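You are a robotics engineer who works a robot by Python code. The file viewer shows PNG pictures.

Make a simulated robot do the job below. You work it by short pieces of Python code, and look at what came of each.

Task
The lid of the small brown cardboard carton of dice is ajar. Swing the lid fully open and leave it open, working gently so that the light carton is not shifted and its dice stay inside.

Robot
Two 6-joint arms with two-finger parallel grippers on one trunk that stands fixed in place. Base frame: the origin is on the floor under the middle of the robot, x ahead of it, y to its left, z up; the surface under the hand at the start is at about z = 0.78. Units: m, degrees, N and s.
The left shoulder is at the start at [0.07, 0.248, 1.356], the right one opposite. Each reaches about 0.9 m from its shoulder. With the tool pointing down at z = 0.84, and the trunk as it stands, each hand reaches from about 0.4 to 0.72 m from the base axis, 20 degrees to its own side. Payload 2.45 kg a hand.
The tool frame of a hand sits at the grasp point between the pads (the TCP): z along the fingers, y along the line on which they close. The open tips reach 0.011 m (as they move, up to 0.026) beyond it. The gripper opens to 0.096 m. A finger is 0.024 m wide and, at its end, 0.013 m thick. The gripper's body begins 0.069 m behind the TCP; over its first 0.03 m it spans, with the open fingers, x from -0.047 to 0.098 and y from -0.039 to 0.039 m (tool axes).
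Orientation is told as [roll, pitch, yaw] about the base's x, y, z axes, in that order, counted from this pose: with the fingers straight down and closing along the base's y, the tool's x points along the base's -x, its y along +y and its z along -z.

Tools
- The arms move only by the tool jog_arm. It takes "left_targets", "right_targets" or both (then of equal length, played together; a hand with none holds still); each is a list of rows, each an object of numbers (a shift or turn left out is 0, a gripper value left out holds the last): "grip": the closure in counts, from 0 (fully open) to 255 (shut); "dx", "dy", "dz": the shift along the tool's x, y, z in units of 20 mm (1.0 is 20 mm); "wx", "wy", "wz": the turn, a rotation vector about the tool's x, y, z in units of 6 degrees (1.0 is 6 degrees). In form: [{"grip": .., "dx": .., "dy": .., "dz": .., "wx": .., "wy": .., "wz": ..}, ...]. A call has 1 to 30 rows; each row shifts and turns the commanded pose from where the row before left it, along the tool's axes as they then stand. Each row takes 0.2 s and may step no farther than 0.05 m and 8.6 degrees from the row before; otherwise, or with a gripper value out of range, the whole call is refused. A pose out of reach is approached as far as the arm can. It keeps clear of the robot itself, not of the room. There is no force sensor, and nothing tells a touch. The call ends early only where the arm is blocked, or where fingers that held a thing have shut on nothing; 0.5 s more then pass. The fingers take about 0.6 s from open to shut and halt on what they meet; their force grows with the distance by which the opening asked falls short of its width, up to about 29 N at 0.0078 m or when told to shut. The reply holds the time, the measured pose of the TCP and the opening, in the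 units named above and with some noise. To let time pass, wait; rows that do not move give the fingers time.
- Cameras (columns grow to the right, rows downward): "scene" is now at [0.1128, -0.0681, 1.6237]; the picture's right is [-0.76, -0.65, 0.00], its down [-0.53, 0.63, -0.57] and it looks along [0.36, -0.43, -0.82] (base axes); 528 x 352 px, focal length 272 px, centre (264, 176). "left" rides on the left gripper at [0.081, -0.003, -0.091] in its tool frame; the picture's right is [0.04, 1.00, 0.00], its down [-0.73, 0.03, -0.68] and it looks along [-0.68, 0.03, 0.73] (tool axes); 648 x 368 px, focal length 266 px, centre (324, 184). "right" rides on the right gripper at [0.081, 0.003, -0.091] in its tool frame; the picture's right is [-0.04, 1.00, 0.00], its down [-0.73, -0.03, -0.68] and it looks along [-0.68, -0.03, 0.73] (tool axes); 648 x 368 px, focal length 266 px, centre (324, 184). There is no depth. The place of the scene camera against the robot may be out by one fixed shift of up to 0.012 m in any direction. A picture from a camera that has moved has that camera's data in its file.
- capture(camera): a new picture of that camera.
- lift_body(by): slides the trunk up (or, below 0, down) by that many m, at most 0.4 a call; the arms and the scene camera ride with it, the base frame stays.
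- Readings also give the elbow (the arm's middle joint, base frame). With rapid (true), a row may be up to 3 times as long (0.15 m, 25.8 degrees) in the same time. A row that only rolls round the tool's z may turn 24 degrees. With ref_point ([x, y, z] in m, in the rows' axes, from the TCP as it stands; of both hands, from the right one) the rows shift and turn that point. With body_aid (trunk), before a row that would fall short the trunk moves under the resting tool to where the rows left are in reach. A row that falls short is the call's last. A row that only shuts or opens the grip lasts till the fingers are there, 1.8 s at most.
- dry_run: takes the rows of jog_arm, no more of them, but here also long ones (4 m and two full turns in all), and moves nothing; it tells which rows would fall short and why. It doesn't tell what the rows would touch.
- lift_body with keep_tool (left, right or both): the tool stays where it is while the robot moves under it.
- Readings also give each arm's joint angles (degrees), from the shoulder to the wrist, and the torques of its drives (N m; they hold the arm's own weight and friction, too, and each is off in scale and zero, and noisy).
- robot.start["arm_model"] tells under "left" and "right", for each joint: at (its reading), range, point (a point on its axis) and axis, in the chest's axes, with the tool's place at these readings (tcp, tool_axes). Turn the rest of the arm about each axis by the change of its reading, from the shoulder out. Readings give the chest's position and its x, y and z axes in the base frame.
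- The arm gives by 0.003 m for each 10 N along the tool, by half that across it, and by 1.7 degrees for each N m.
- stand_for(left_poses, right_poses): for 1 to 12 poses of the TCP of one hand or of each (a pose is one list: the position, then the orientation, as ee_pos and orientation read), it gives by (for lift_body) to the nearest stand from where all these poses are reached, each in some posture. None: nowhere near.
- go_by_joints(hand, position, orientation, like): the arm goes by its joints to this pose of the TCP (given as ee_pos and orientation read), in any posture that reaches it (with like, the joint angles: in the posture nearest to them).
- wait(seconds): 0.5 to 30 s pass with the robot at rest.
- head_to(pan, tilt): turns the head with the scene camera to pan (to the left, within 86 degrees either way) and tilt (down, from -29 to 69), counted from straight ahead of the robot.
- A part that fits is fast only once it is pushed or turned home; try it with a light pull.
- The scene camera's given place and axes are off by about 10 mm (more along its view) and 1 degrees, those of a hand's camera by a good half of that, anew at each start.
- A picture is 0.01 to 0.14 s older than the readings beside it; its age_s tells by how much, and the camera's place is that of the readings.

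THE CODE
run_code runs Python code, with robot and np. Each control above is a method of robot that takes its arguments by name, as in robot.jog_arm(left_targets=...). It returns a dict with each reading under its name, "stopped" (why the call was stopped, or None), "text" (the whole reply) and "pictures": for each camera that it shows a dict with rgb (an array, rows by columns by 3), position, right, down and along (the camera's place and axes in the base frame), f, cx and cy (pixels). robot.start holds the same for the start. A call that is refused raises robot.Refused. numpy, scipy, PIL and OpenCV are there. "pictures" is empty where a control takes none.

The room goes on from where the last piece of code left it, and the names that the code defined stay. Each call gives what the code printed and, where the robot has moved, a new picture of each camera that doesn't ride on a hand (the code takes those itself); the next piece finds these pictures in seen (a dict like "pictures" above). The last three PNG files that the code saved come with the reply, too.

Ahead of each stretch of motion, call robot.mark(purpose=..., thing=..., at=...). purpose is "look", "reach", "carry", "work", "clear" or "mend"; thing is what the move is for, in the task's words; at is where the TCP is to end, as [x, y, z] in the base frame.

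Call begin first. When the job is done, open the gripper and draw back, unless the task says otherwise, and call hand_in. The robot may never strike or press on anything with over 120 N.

Request:
begin()

```text
The code runs in /workdir/runs/start0.
time: 0.0
left_ee_pos: [0.68, 0.2477, 1.1312]
left_orientation: [0.0, -0.1, 0.0]
left_grip_width: 0.0963
left_joint angles: [119.2, 0.0, 0.0, 68.1, 0.0, -50.8, 0.0]
left_joint torques: [24.85, -0.47, -0.31, -6.33, 0.28, -0.58, 0.22]
left_elbow: [0.4131, 0.2524, 1.513]
right_ee_pos: [0.3177, -0.344, 1.0575]
right_orientation: [0.2, 0.3, 0.0]
right_grip_width: 0.0958
right_joint angles: [136.1, 42.6, 0.0, 144.4, 62.2, 33.3, -90.3]
right_joint torques: [12.09, -7.53, 0.68, 2.04, 0.03, 0.22, 0.09]
right_elbow: [0.2842, -0.5048, 1.5352]
trunk travel left (down, up): [-0.84, 0.0]
chest position: [0.0059, -0.0018, 1.3563]
chest axes: [[1.0, 0.0, -0.004], [0.0, 1.0, 0.0009], [0.004, -0.0009, 1.0]]
head pan, tilt: [-49.8, 55.4]
at 0 s; pictures: scene
```

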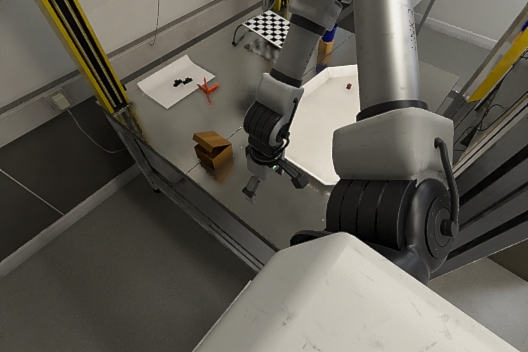

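```python
from PIL import Image
import json
print({k:v for k,v in robot.start.items() if k not in('pictures','text')})
def save(p,name,scale=2,crop=None):
    im=Image.fromarray(p['rgb'])
    if crop: im=im.crop(crop)
    im=im.resize((im.width*scale,im.height*scale),Image.LANCZOS); im.save(name)
P={}
for c in ['scene','left','right']:
    r=robot.capture(camera=c)
    P[c]=r['pictures'][c]
    print(c,{k:v for k,v in P[c].items() if k!='rgb'})
save(P['scene'],'s.png',8,(160,100,290,210))
save(P['left'],'l.png',2); save(P['right'],'r.png',2)
```

```text
{'stopped': None, 'time': 0.0, 'left_ee_pos': [0.68, 0.2477, 1.1312], 'left_orientation': [0.0, -0.1, 0.0], 'left_grip_width': 0.0963, 'left_joint angles': [119.2, 0.0, 0.0, 68.1, 0.0, -50.8, 0.0], 'left_joint torques': [24.85, -0.47, -0.31, -6.33, 0.28, -0.58, 0.22], 'left_elbow': [0.4131, 0.2524, 1.513], 'right_ee_pos': [0.3177, -0.344, 1.0575], 'right_orientation': [0.2, 0.3, 0.0], 'right_grip_width': 0.0958, 'right_joint angles': [136.1, 42.6, 0.0, 144.4, 62.2, 33.3, -90.3], 'right_joint torques': [12.09, -7.53, 0.68, 2.04, 0.03, 0.22, 0.09], 'right_elbow': [0.2842, -0.5048, 1.5352], 'trunk travel left (down, up)': [-0.84, 0.0], 'chest position': [0.0059, -0.0018, 1.3563], 'chest axes': [[1.0, 0.0, -0.004], [0.0, 1.0, 0.0009], [0.004, -0.0009, 1.0]], 'head pan, tilt': [-49.8, 55.4], 'arm_model': {'left': {'at': [119.22, 0.01, 0.0, 68.13, 0.03, -50.83, -0.04], 'range': [[-66.0, 170.0], [-23.0, 147.0], [0.0, 0.0], [2.0, 144.0], [-164.0, 164.0], [-115.0, 115.0], [-172.0, 172.0]], 'point': [[0.0646, 0.1772, 0.0003], [0.0646, 0.2495, 0.0003], [0.1628, 0.2496, 0.0557], [0.4071, 0.2497, 0.1581], [0.5042, 0.2497, 0.12], [0.6694, 0.2495, -0.0123], [0.6699, 0.2495, -0.0673]], 'axis': [[0.0, -1.0, 0.0009], [-0.4917, 0.0008, 0.8708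], [0.0, 0.0, 0.0], [-0.0001, 1.0, -0.001], [-0.7806, 0.0006, 0.625], [0.0004, -1.0, 0.0014], [-0.0084, 0.0014, 1.0]], 'slides': [False, False, False, False, False, False, False], 'tcp': [0.6711, 0.2492, -0.2189], 'tool_axes': [[-1.0, 0.0002, -0.0084], [0.0002, 1.0, -0.0014], [0.0084, -0.0014, -1.0]]}, 'right': {'at': [136.08, 42.61, 0.0, 144.43, 62.25, 33.33, -90.34], 'range': [[-66.0, 170.0], [-23.0, 147.0], [0.0, 0.0], [2.0, 144.0], [-164.0, 164.0], [-115.0, 115.0], [-172.0, 172.0]], 'point': [[0.0646, -0.1747, 0.0007], [0.0646, -0.247, 0.0007], [0.1219, -0.3232, 0.0608], [0.2781, -0.5012, 0.1796], [0.3062, -0.4587, 0.0886], [0.3077, -0.3423, -0.0882], [0.3079, -0.3423, -0.1432]], 'axis': [[0.0, -1.0, 0.0009], [0.7231, -0.0006, -0.6908], [0.0, 0.0, 0.0], [0.4677, 0.7364, 0.4889], [0.0071, 0.5499, -0.8352], [-1.0, 0.0058, -0.0047], [0.0047, 0.0005, -1.0]], 'slides': [False, False, False, False, False, False, False], 'tcp': [0.3086, -0.3422, -0.2948], 'tool_axes': [[-1.0, -0.0001, -0.0047], [-0.0001, 1.0, 0.0005], [0.0047, 0.0005, -1.0]]}}}
scene {'position': array([ 0.1128, -0.0681,  1.6237]), 'right': array([-0.764 , -0.6452,  0.0024]), 'down': array([-0.5331,  0.629 , -0.5658]), 'along': array([ 0.3636, -0.4336, -0.8245]), 'f': 271.8, 'cx': 264.0, 'cy': 176.0, 'age_s': 0.044}
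left {'position': array([0.5987, 0.2432, 1.2228]), 'right': array([-0.039 ,  0.9992,  0.0011]), 'down': array([0.7339, 0.0279, 0.6787]), 'along': array([ 0.6782,  0.0274, -0.7343]), 'f': 266.0, 'cx': 324.0, 'cy': 184.0, 'age_s': 0.022}
right {'position': array([ 0.2361, -0.3409,  1.1486]), 'right': array([0.0407, 0.9992, 0.0038]), 'down': array([ 0.736 , -0.0325,  0.6762]), 'along': array([ 0.6757, -0.0247, -0.7367]), 'f': 266.0, 'cx': 324.0, 'cy': 184.0, 'age_s': 0.044}
at 0 s; pictures: s.png, l.png, r.png
```

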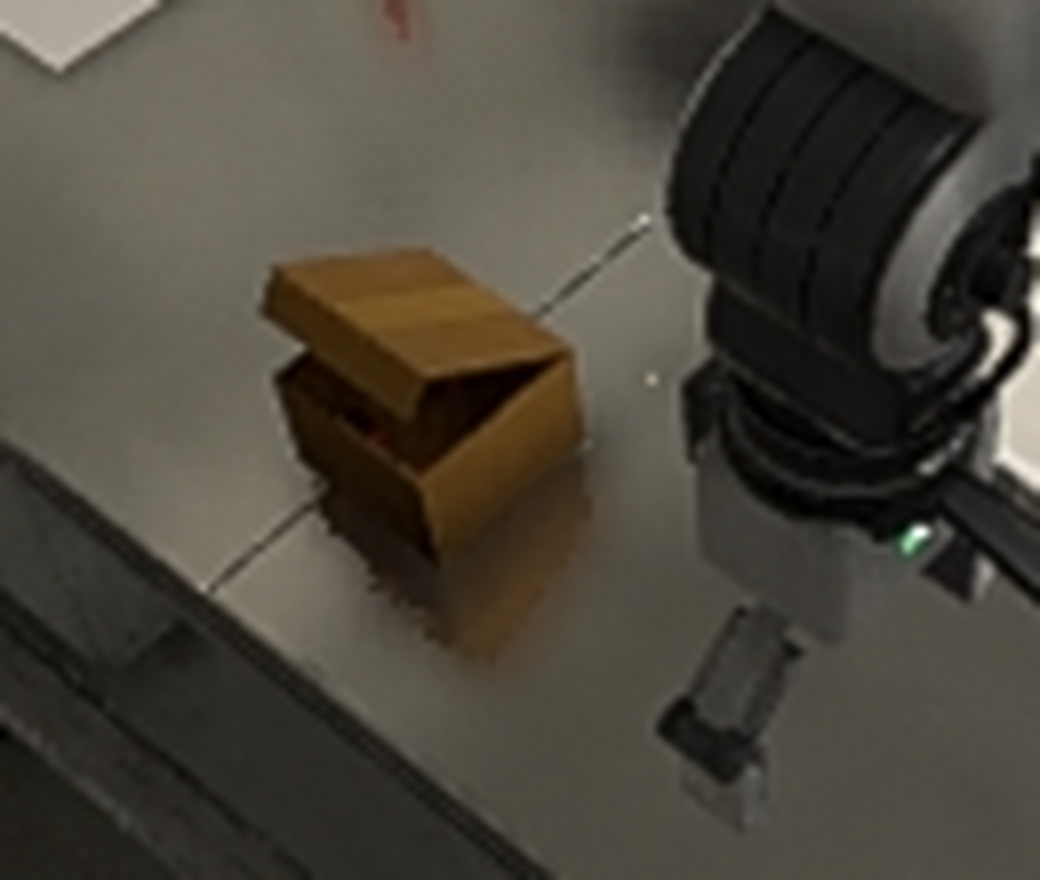

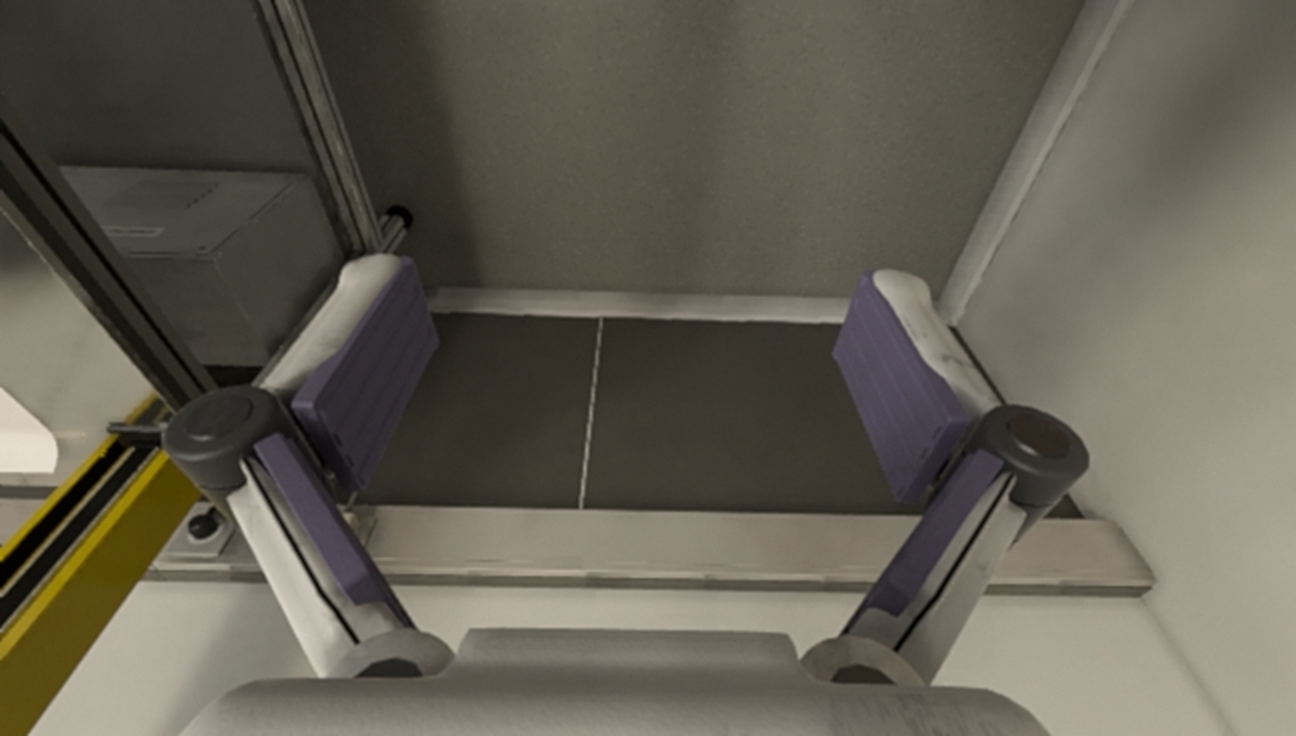

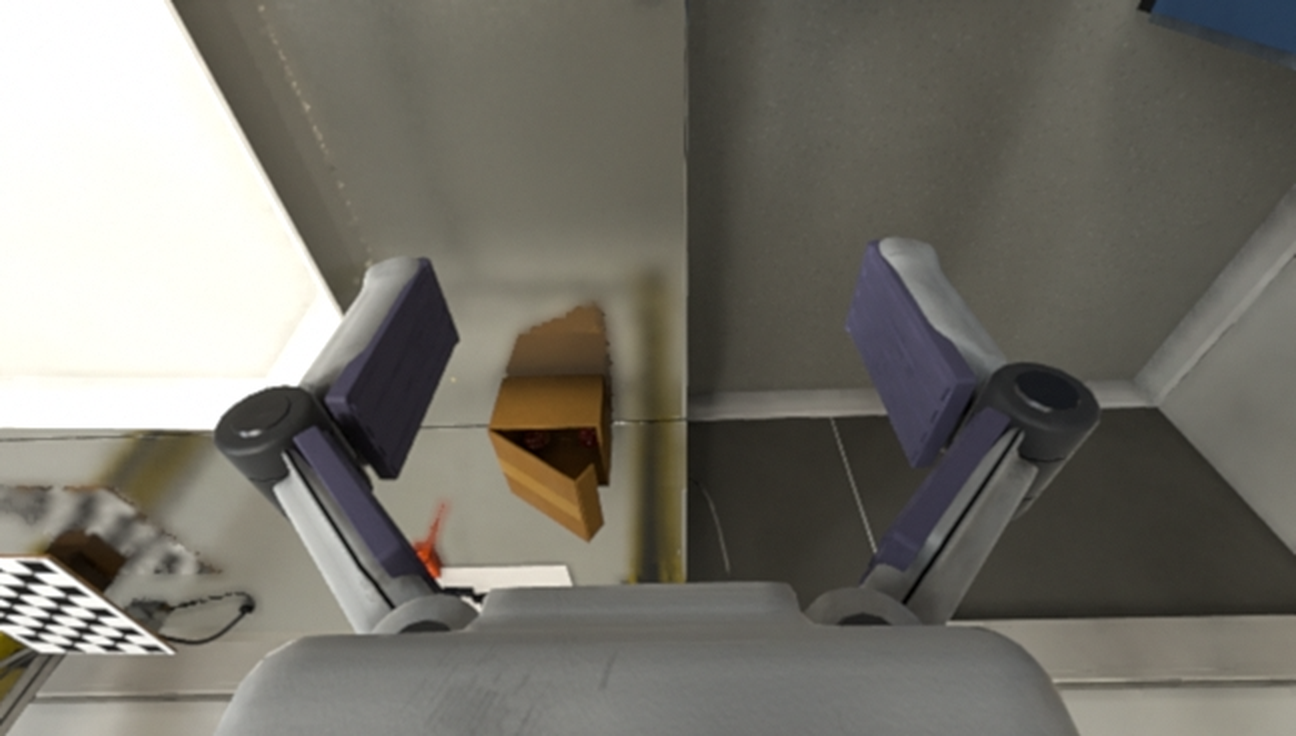

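```python
def avg(c,n=8):
    ps=[robot.capture(camera=c)['pictures'][c] for i in range(n)]
    p=dict(ps[0]); p['rgb']=np.mean([q['rgb'].astype(float) for q in ps],0).round().astype(np.uint8)
    for k in ['position','right','down','along']: p[k]=np.mean([q[k] for q in ps],0)
    return p
S0=avg('scene'); R0=avg('right')
def zoom(p,name,crop,scale,gamma=0.7):
    a=(255*(p['rgb']/255.)**gamma).astype(np.uint8)
    im=Image.fromarray(a).crop(crop); im=im.resize((im.width*scale,im.height*scale),Image.BICUBIC); im.save(name)
zoom(S0,'s.png',(185,120,245,180),16)
zoom(R0,'r.png',(230,175,330,275),10)
zoom(S0,'s2.png',(0,0,528,352),3)
```

```text
at 0 s; pictures: s.png, r.png, s2.png
```

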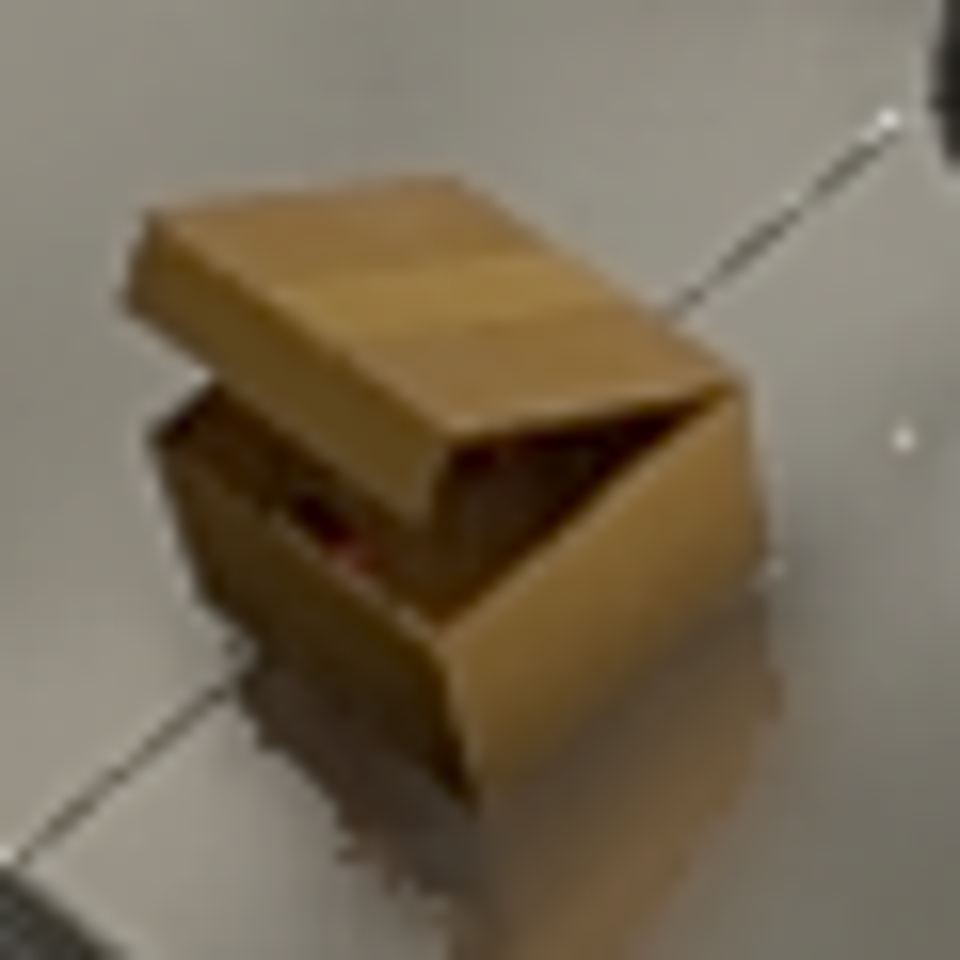

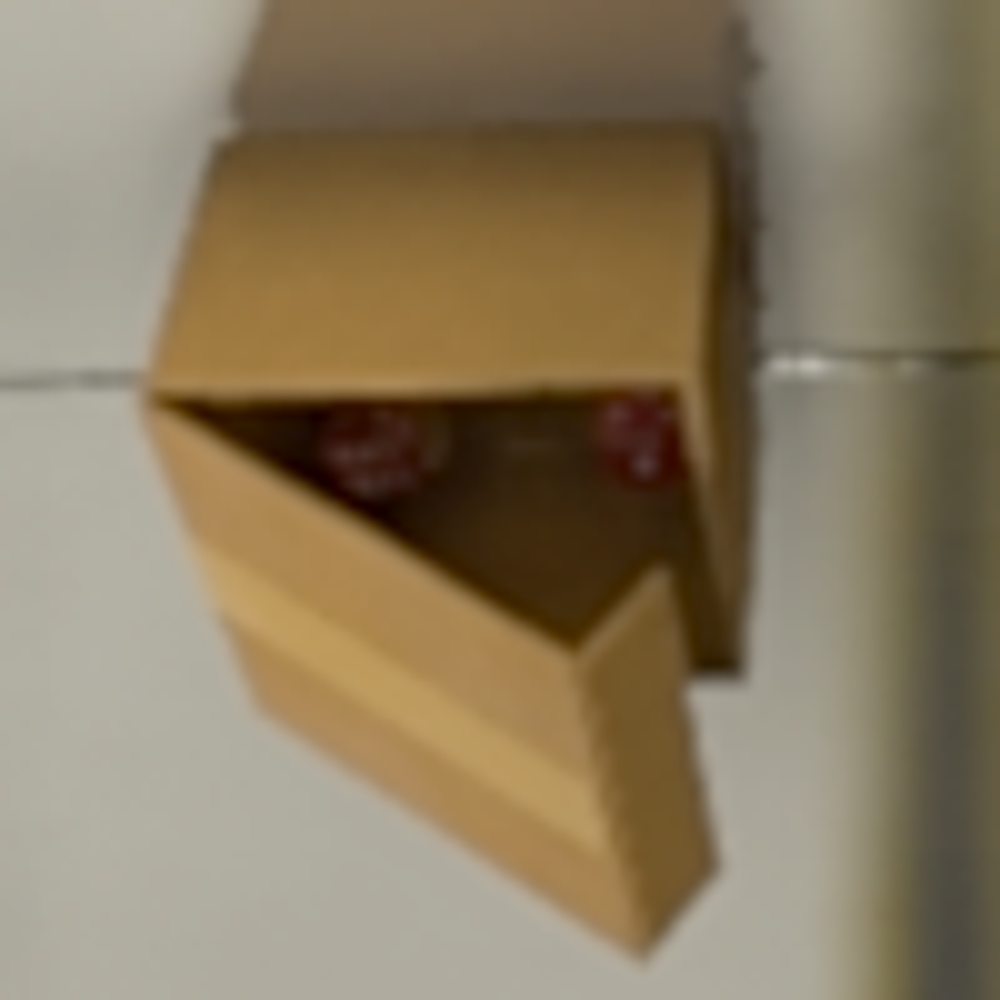

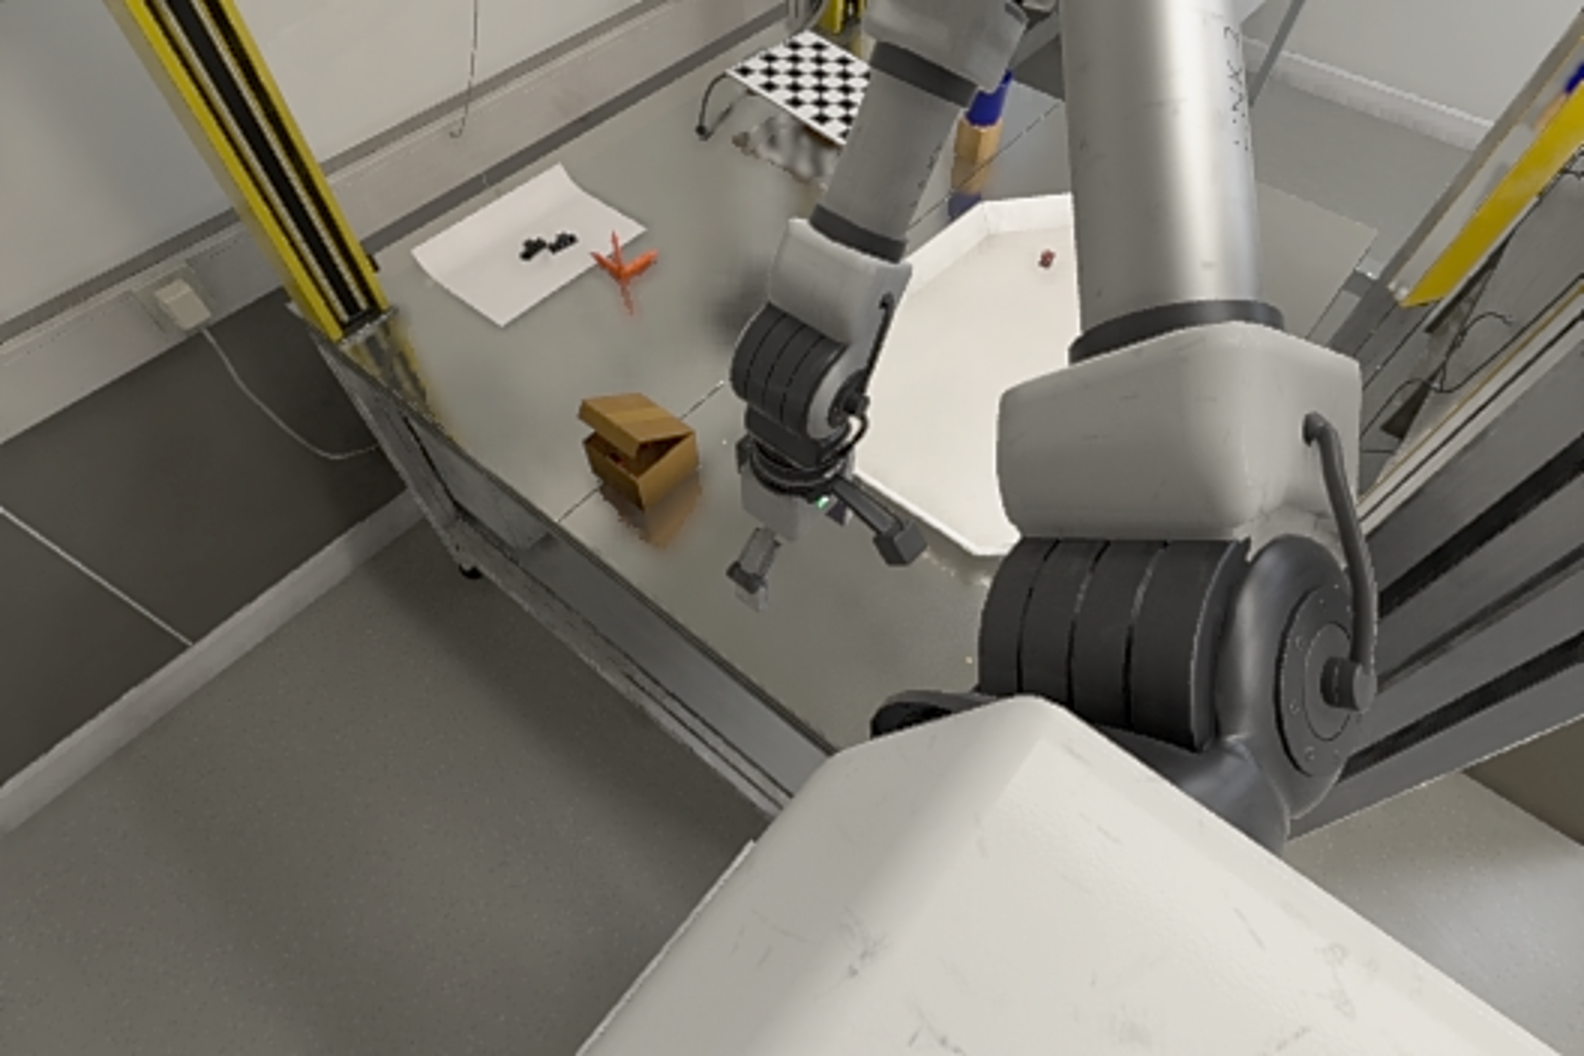

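```python
def ray(p,u,v):
    d=p['along']+p['right']*(u-p['cx'])/p['f']+p['down']*(v-p['cy'])/p['f']; return np.array(p['position']),d/np.linalg.norm(d)
def tri(rs):
    A=np.zeros((3,3));b=np.zeros(3)
    for o,d in rs:
        M=np.eye(3)-np.outer(d,d);A+=M;b+=M@o
    x=np.linalg.solve(A,b); return x,[np.linalg.norm(np.cross(x-o,d)) for o,d in rs]
def proj(p,X):
    d=np.array(X)-p['position']; z=d@p['along']
    return np.stack([p['cx']+p['f']*(d@p['right'])/z,p['cy']+p['f']*(d@p['down'])/z],-1)
pts={'hn':((742,382),(143,397)),'fn':((442,640),(697,378)),'fnb':((478,803),(718,128)),'hnb':((765,552),(220,140)),
'ln':((447,438),(578,660)),'lf':((152,212),(643,965)),'tn':((425,530),(668,565)),'tf':((120,300),(722,868)),'hf':((452,175),(260,712)),'ff':((148,435),(745,680))}
np.set_printoptions(precision=4,suppress=True)
obs0={}
T={}
for k,(a,b) in pts.items():
    ua=(185+a[0]/16,120+a[1]/16); ub=(230+b[0]/10,175+b[1]/10)
    obs0[k]=(ua,ub)
    x,e=tri([ray(S0,*ua),ray(R0,*ub)]); T[k]=x
    print(k,x,np.array(e))
for k in ['fnb','hnb']:
    for p,u in zip((S0,R0),obs0[k]):
        o,d=ray(p,*u); print(k,o+d*(0.78-o[2])/d[2])
```

```text
hn [ 0.7148 -0.5597  0.7345] [0.0119 0.0119]
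fn [ 0.6727 -0.422   0.7803] [0.0183 0.0183]
fnb [ 0.671  -0.4215  0.7094] [0.0212 0.0212]
hnb [ 0.7188 -0.562   0.648 ] [0.017 0.017]
ln [ 0.6792 -0.4405  0.8417] [0.0135 0.0135]
lf [ 0.7764 -0.4382  0.8531] [0.0135 0.0135]
tn [ 0.6711 -0.4234  0.8273] [0.0153 0.0153]
tf [ 0.7777 -0.4232  0.8308] [0.0154 0.0154]
hf [ 0.8087 -0.5473  0.7599] [0.0122 0.0122]
ff [ 0.7795 -0.4208  0.7801] [0.0162 0.0162]
fnb [ 0.6454 -0.4111  0.78  ]
fnb [ 0.5821 -0.3959  0.78  ]
hnb [ 0.6465 -0.5108  0.78  ]
hnb [ 0.5811 -0.4913  0.78  ]
at 0 s; pictures: none, as the robot has not moved
```

```python
from scipy.spatial.transform import Rotation as Rot
from scipy.optimize import least_squares
from PIL import ImageDraw
R_down=np.diag([-1.,1,-1])
def o2R(o): return Rot.from_euler('xyz',o,degrees=True).as_matrix()@R_down
def R2o(R): return Rot.from_matrix(R@R_down.T).as_euler('xyz',degrees=True)
st=robot.start
p0=np.array(st['right_ee_pos']);Rr0=o2R(st['right_orientation'])
for l in [(0,0.054,0.011),(0.012,0.048,0.011),(-0.012,0.048,0.011),(0.081,0.003,-0.091)]:
    print(l,proj(S0,p0+Rr0@np.array(l)))
zoom(S0,'s.png',(230,130,320,220),10)
def plane(p,u,v,z):
    o,d=ray(p,u,v); return o+d*(z-o[2])/d[2]
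print('tray',[plane(R0,u/2,v/2,0.82) for u,v in [(170,0),(340,310),(220,428),(0,428)]])
print('tray s',[plane(S0,u/3,v/3,0.82) for u,v in [(980,555),(860,475),(910,250),(985,200)]])
print('edge',[plane(R0,u/2,v/2,0.78) for u,v in [(686,0),(686,418),(686,580)]],plane(S0,557/3,523/3,0.78))
print('red',plane(R0,430/2,555/2,0.78),plane(S0,622/3,280/3,0.78))
am=st['arm_model']['right']
def fk(q,chest=np.array(st['chest position']),CA=np.array(st['chest axes']).T):
    R=np.eye(3);t=np.zeros(3);J=[]
    for i in range(7):
        a=np.array(am['axis'][i]);pt=np.array(am['point'][i]);J.append(chest+CA@(R@pt+t))
        if i==2: continue
        Ri=Rot.from_rotvec(a/np.linalg.norm(a)*np.radians(q[i]-am['at'][i])).as_matrix()
        t=t+R@(pt-Ri@pt);R=R@Ri
    return chest+CA@(R@np.array(am['tcp'])+t),CA@R@np.array(am['tool_axes']).T,np.array(J)
idx=[0,1,3,4,5,6]
def ik(p,R,q0,dz=0):
    ch=np.array(st['chest position'])+[0,0,dz]
    def f(x):
        q=np.zeros(7);q[idx]=x;pp,RR,_=fk(q,ch)
        return np.r_[(pp-p)*10,Rot.from_matrix(RR@R.T).as_rotvec()]
    rg=np.array(am['range'])[idx]
    s=least_squares(f,np.clip(np.array(q0)[idx],rg[:,0]+.01,rg[:,1]-.01),bounds=(rg[:,0],rg[:,1]))
    q=np.zeros(7);q[idx]=s.x; return q,np.linalg.norm(s.fun),fk(q,ch)[2]
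def toolR(a,b,roll=0):
    return Rot.from_euler('z',-b,degrees=True).as_matrix()@Rot.from_euler('y',-(90-a),degrees=True).as_matrix()@R_down@Rot.from_euler('z',roll,degrees=True).as_matrix()
q0=st['right_joint angles']
for a in (20,30,40):
  for b in (10,25):
    for p in [(0.59,-0.43,0.87),(0.59,-0.48,0.92),(0.59,-0.56,0.86)]:
        q,e,J=ik(np.array(p),toolR(a,b),q0); print(a,b,p,q.round(0),round(e,3),J[3],J[5])
```

```text
(0, 0.054, 0.011) [257.8024 208.6785]
(0.012, 0.048, 0.011) [263.283  209.8656]
(-0.012, 0.048, 0.011) [255.6659 204.1159]
(0.081, 0.003, -0.091) [303.2256 190.9153]
tray [array([ 0.2715, -0.5857,  0.82  ]), array([ 0.4674, -0.5834,  0.82  ]), array([ 0.5956, -0.7531,  0.82  ]), array([ 0.5865, -0.9563,  0.82  ])]
tray s [array([ 0.2747, -0.6037,  0.82  ]), array([ 0.4542, -0.6072,  0.82  ]), array([ 0.6664, -1.0121,  0.82  ]), array([ 0.6481, -1.1993,  0.82  ])]
edge [array([ 0.288 , -0.3197,  0.78  ]), array([ 0.6457, -0.317 ,  0.78  ]), array([ 1.0033, -0.3143,  0.78  ])] [ 0.7156 -0.3263  0.78  ]
red [ 0.9119 -0.669   0.78  ] [ 0.998  -0.7018  0.78  ]
20 10 (0.59, -0.43, 0.87) [ 78.  20.   0.  85. -11.  77.   3.] 0.0 [ 0.4097 -0.3765  1.2526] [ 0.3988 -0.3963  0.9406]
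20 10 (0.59, -0.48, 0.92) [ 86.  29.   0.  90. -19.  74.   1.] 0.0 [ 0.3955 -0.4323  1.3031] [ 0.3988 -0.4463  0.9906]
20 10 (0.59, -0.56, 0.86) [ 73.  32.   0.  68. -25.  67.  12.] 0.0 [ 0.3647 -0.4489  1.2318] [ 0.3988 -0.5263  0.9306]
20 25 (0.59, -0.43, 0.87) [78. 13.  0. 85. 11. 76.  4.] 0.0 [ 0.4227 -0.3351  1.2531] [ 0.4141 -0.3479  0.9406]
20 25 (0.59, -0.48, 0.92) [86. 22.  0. 92.  2. 75.  2.] 0.0 [ 0.4159 -0.3904  1.3034] [ 0.4141 -0.3979  0.9906]
20 25 (0.59, -0.56, 0.86) [74. 27.  0. 72. -4. 66.  8.] 0.0 [ 0.384  -0.4206  1.2367] [ 0.4141 -0.4779  0.9306]
30 10 (0.59, -0.43, 0.87) [ 83.  21.   0.  89. -12.  65.   2.] 0.0 [ 0.4148 -0.3853  1.2858] [ 0.4138 -0.3989  0.9733]
30 10 (0.59, -0.48, 0.92) [ 92.  31.   0.  93. -20.  61.  -2.] 0.0 [ 0.3935 -0.4423  1.3354] [ 0.4138 -0.4489  1.0233]
30 10 (0.59, -0.56, 0.86) [ 79.  34.   0.  72. -29.  55.  11.] 0.0 [ 0.3696 -0.4594  1.265 ] [ 0.4138 -0.5289  0.9633]
30 25 (0.59, -0.43, 0.87) [84. 15.  0. 89.  9. 65.  3.] 0.0 [ 0.4281 -0.3452  1.286 ] [ 0.4278 -0.3544  0.9733]
30 25 (0.59, -0.48, 0.92) [92. 24.  0. 95.  1. 63. -1.] 0.0 [ 0.4143 -0.4023  1.3358] [ 0.4278 -0.4043  1.0233]
30 25 (0.59, -0.56, 0.86) [80. 29.  0. 76. -7. 55.  6.] 0.0 [ 0.388  -0.4325  1.2692] [ 0.4278 -0.4844  0.9633]
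40 10 (0.59, -0.43, 0.87) [ 88.  22.   0.  90. -13.  52.   0.] 0.0 [ 0.417  -0.3915  1.3149] [ 0.4341 -0.4025  1.0028]
40 10 (0.59, -0.48, 0.92) [ 97.  32.   0.  94. -19.  47.  -4.] 0.0 [ 0.3907 -0.4478  1.3625] [ 0.4341 -0.4525  1.0528]
40 10 (0.59, -0.56, 0.86) [ 84.  35.   0.  74. -33.  42.  12.] 0.0 [ 0.3722 -0.4656  1.292 ] [ 0.4341 -0.5325  0.9928]
40 25 (0.59, -0.43, 0.87) [88. 16.  0. 91.  8. 52.  1.] 0.0 [ 0.4298 -0.3553  1.315 ] [ 0.4466 -0.3631  1.0028]
40 25 (0.59, -0.48, 0.92) [96. 26.  0. 95.  2. 50. -4.] 0.0 [ 0.4102 -0.4123  1.3635] [ 0.4466 -0.4131  1.0528]
40 25 (0.59, -0.56, 0.86) [85. 31.  0. 77. -9. 42.  5.] 0.0 [ 0.3887 -0.4417  1.2959] [ 0.4466 -0.4931  0.9928]
at 0 s; pictures: s.png
```

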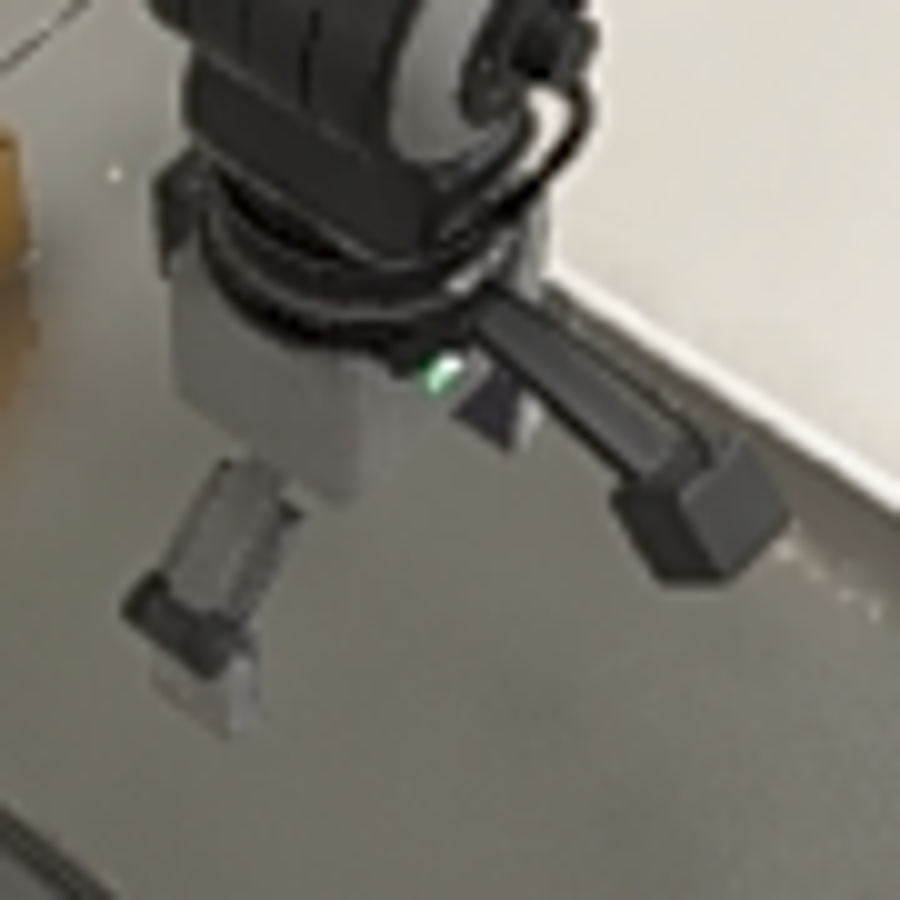

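```python
cmd={'p':p0.copy(),'R':Rr0.copy()}
def rows_for(poses,grips=None):
    p,R=cmd['p'],cmd['R'];rows=[]
    for i,(pn,Rn) in enumerate(poses):
        d=R.T@(pn-p)/0.02; w=np.degrees(Rot.from_matrix(R.T@Rn).as_rotvec())/6
        r=dict(dx=d[0],dy=d[1],dz=d[2],wx=w[0],wy=w[1],wz=w[2]); r={k:float(v) for k,v in r.items()}
        if grips is not None: r['grip']=int(grips[i])
        rows.append(r);p,R=pn,Rn
    return rows
def ease(n):
    t=np.arange(1,n+1)/n; return 0.5*t+0.5*(0.5-0.5*np.cos(np.pi*t))
def line(p1,R1,n):
    w=Rot.from_matrix(cmd['R'].T@R1).as_rotvec()
    return [(cmd['p']+(p1-cmd['p'])*s,cmd['R']@Rot.from_rotvec(w*s).as_matrix()) for s in ease(n)]
def go(poses,grips=None):
    r=robot.jog_arm(right_targets=rows_for(poses,grips))
    cmd['p'],cmd['R']=poses[-1][0].copy(),poses[-1][1].copy()
    print('stopped',r['stopped'],'t',r['time'],'pos',r['right_ee_pos'],'err',np.array(r['right_ee_pos'])-cmd['p'],'rot err',np.degrees(Rot.from_matrix(o2R(r['right_orientation'])@cmd['R'].T).as_rotvec()),r['right_grip_width'],r['right_joint angles'],r['chest position'])
    return r
Ra=toolR(20,12,35); pa=np.array([0.48,-0.40,0.915])
poses=line(pa,Ra,13); grips=np.minimum(255,np.linspace(30,330,13))
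d=robot.dry_run(right_targets=rows_for(poses,grips)); print(d['text'])
q=q0
for p,R in poses:
    q,e,J=ik(p,R,q); print(q.round(0),round(e,3),J[3],J[5])
```

```text
every row is in reach
[135.  44.   0. 143.  56.  33. -85.] 0.0 [ 0.2849 -0.5098  1.5242] [ 0.3146 -0.3494  1.2573]
[133.  47.   0. 143.  46.  35. -76.] 0.0 [ 0.2792 -0.5231  1.5095] [ 0.309  -0.355   1.2474]
[131.  50.   0. 143.  34.  37. -67.] 0.0 [ 0.275  -0.5352  1.4921] [ 0.3022 -0.3609  1.2338]
[127.  51.   0. 142.  21.  40. -55.] 0.0 [ 0.2756 -0.5428  1.4736] [ 0.2949 -0.3663  1.216 ]
[122.  52.   0. 140.   6.  45. -41.] 0.0 [ 0.2847 -0.5431  1.4552] [ 0.2876 -0.3707  1.1941]
[116.  49.   0. 138.  -7.  51. -26.] 0.0 [ 0.3039 -0.5341  1.4359] [ 0.2813 -0.3736  1.1684]
[109.  45.   0. 135. -16.  61. -12.] 0.0 [ 0.33   -0.5164  1.4134] [ 0.2767 -0.3747  1.1397]
[102.  40.   0. 131. -21.  71.  -1.] 0.0 [ 0.3566 -0.4926  1.3868] [ 0.2744 -0.3741  1.1093]
[ 96.  35.   0. 127. -22.  80.   9.] 0.0 [ 0.3784 -0.4664  1.3584] [ 0.2747 -0.372   1.0788]
[ 91.  31.   0. 123. -20.  87.  17.] 0.0 [ 0.3937 -0.4413  1.331 ] [ 0.2771 -0.369   1.0499]
[ 87.  27.   0. 118. -17.  93.  24.] 0.0 [ 0.403  -0.4197  1.307 ] [ 0.2811 -0.3656  1.024 ]
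[ 84.  24.   0. 114. -13.  97.  29.] 0.0 [ 0.4078 -0.4024  1.2875] [ 0.2857 -0.3624  1.0023]
[ 81.  22.   0. 111. -10.  99.  33.] 0.0 [ 0.41   -0.3899  1.2729] [ 0.2901 -0.3596  0.9856]
at 0 s; pictures: scene
```

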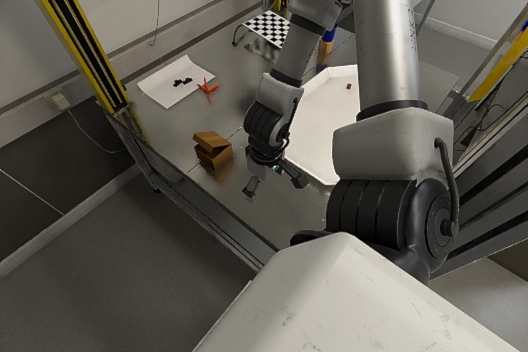

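```python
camL={k:Rr0.T@R0[k] for k in('right','down','along')};camL['position']=Rr0.T@(R0['position']-p0)
def camAt(p,R):
    c={k:R@camL[k] for k in camL};c['position']=c['position']+p;c.update(f=266.,cx=324.,cy=184.);return c
def model(m,th):
    x0,y0,z0,yaw,W,D,H,L,F,fa=m[:10]
    Rz=Rot.from_euler('z',yaw,degrees=True).as_matrix();t=np.radians(th)
    er=np.array([0,np.cos(t),np.sin(t)]);t2=t-np.radians(fa);ef=np.array([0,np.cos(t2),np.sin(t2)])
    ex=np.array([W,0,0]);h=np.array([0,0,H]);dd=np.array([0,D,0]);ins=np.array([m[10] if len(m)>10 else 0,0,0])
    Q={'hnb':h*0,'fnb':dd,'hn':h,'fn':h+dd,'hf':h+ex,'ff':h+dd+ex,'ffb':dd+ex,'hfb':ex,'ln':h+L*er,'lf':h+L*er+ex,'tn':h+L*er+F*ef+ins,'tf':h+L*er+F*ef+ex-ins}
    return {k:np.array([x0,y0,z0])+Rz@v for k,v in Q.items()}
def f(x):
    Q=model(x[:10],x[10]); return np.r_[np.concatenate([proj(R0,Q[k])-obs0[k][1] for k in obs0]),(x[2]-0.78)*1000]
s=least_squares(f,[0.58,-0.49,0.78,0,0.09,0.095,0.055,0.095,0.02,90,35]);print(s.x,np.abs(s.fun).max());m0=s.x
Q=model(m0[:10],m0[10])
for pp in ([0.48,-0.40,0.915],[0.49,-0.405,0.90],[0.46,-0.39,0.94]):
    c=camAt(np.array(pp),Ra);print(c['position'],{k:proj(c,v).round(0) for k,v in Q.items()},proj(c,pp+Ra@np.array([0.012,0,0.026])))
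```

```text
[ 0.5817 -0.4919  0.78    0.1598  0.0917  0.096   0.0639  0.0994  0.0226
 90.6811 35.6902] 0.9118119465076973
[ 0.3852 -0.3289  0.8847] {'hnb': array([194.,  28.]), 'fnb': array([264., -79.]), 'hn': array([244.,  95.]), 'fn': array([324.,  19.]), 'hf': array([292.,  74.]), 'ff': array([360.,  14.]), 'ffb': array([321., -54.]), 'hfb': array([257.,  22.]), 'ln': array([352., 104.]), 'lf': array([378.,  78.]), 'tn': array([353.,  73.]), 'tf': array([379.,  54.])} [322.7534 128.2635]
[ 0.3952 -0.3339  0.8697] {'hnb': array([201.,  43.]), 'fnb': array([276., -64.]), 'hn': array([252., 111.]), 'fn': array([337.,  36.]), 'hf': array([299.,  85.]), 'ff': array([370.,  26.]), 'ffb': array([331., -44.]), 'hfb': array([263.,  33.]), 'ln': array([365., 122.]), 'lf': array([388.,  91.]), 'tn': array([366.,  91.]), 'tf': array([390.,  66.])} [322.7534 128.2635]
[ 0.3652 -0.3189  0.9097] {'hnb': array([186.,   8.]), 'fnb': array([248., -97.]), 'hn': array([234.,  73.]), 'fn': array([304.,  -5.]), 'hf': array([282.,  57.]), 'ff': array([343.,  -3.]), 'ffb': array([306., -69.]), 'hfb': array([248.,   7.]), 'ln': array([333.,  77.]), 'lf': array([362.,  59.]), 'tn': array([332.,  47.]), 'tf': array([363.,  35.])} [322.7534 128.2635]
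at 0 s; pictures: none, as the robot has not moved
```

```python
pa=np.array([0.49,-0.408,0.90])
robot.mark(purpose="reach",thing="lid of the carton of dice",at=[0.58,-0.42,0.87])
r=go(line(pa,Ra,14),np.minimum(255,np.linspace(30,330,14)))
R1=avg('right');S1=avg('scene');rd1=r
zoom(R1,'r.png',(0,0,648,368),2)
```

```text
stopped None t 4.0 pos [0.4885, -0.4079, 0.9007] err [-0.0015  0.0001  0.0007] rot err [-0.0211 -0.2007 -0.2042] 0.0 [79.8, 22.3, 0.0, 107.7, -10.7, 97.8, 34.0] [0.0063, -0.0015, 1.3563]
at 4 s; pictures: scene, r.png
```

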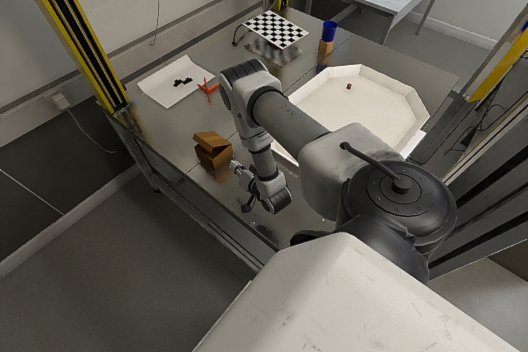

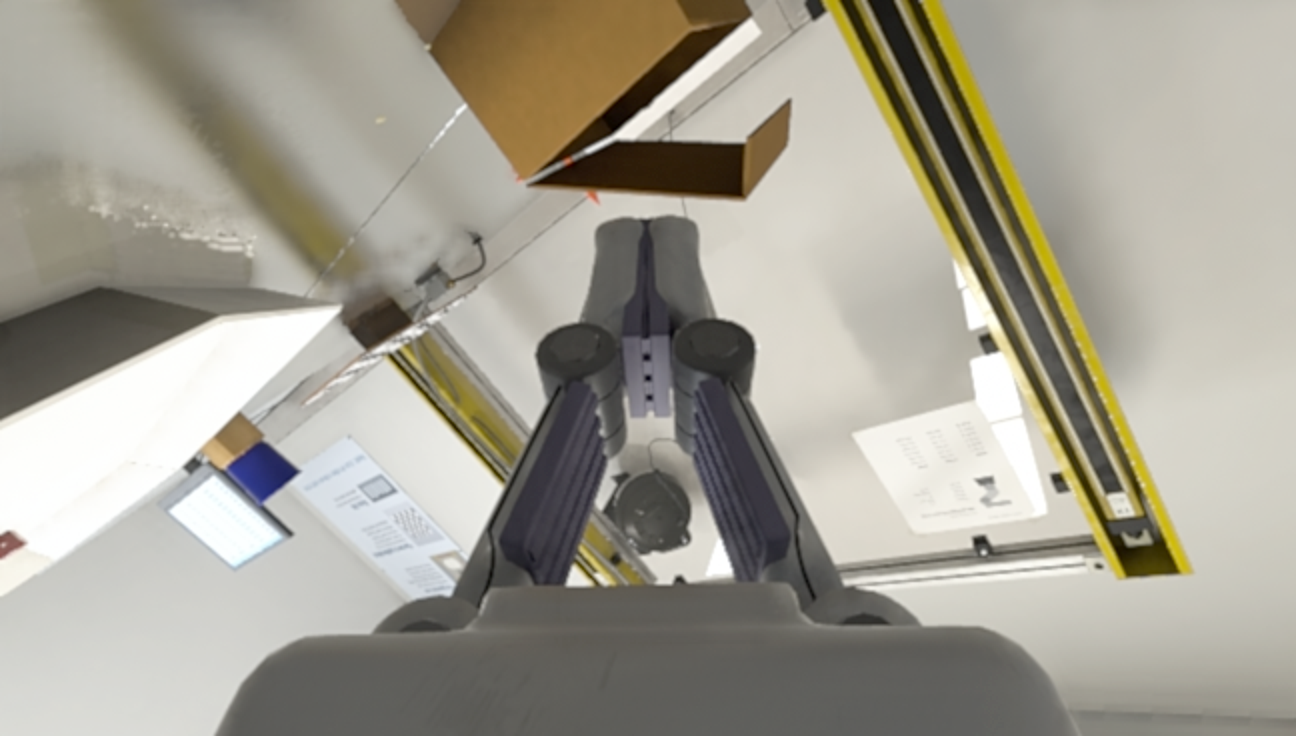

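```python
zoom(R1,'r.png',(200,0,410,130),7)
zoom(S1,'s.png',(185,120,295,230),10)
print({k:v for k,v in R1.items() if k!='rgb'},{k:v for k,v in S1.items() if k!='rgb'})
zoom(R0,'r0.png',(90,100,570,260),3)
```

```text
{'position': array([ 0.3923, -0.338 ,  0.8707]), 'right': array([0.368 , 0.7338, 0.5711]), 'down': array([-0.5252, -0.3427,  0.7789]), 'along': array([ 0.7672, -0.5865,  0.2593]), 'f': 266.0, 'cx': 324.0, 'cy': 184.0, 'age_s': 0.043} {'position': array([ 0.1134, -0.0677,  1.6237]), 'right': array([-0.764 , -0.6452,  0.0029]), 'down': array([-0.5333,  0.6289, -0.5658]), 'along': array([ 0.3632, -0.4338, -0.8246]), 'f': 271.8, 'cx': 264.0, 'cy': 176.0, 'age_s': 0.043}
at 4 s; pictures: r.png, s.png, r0.png
```

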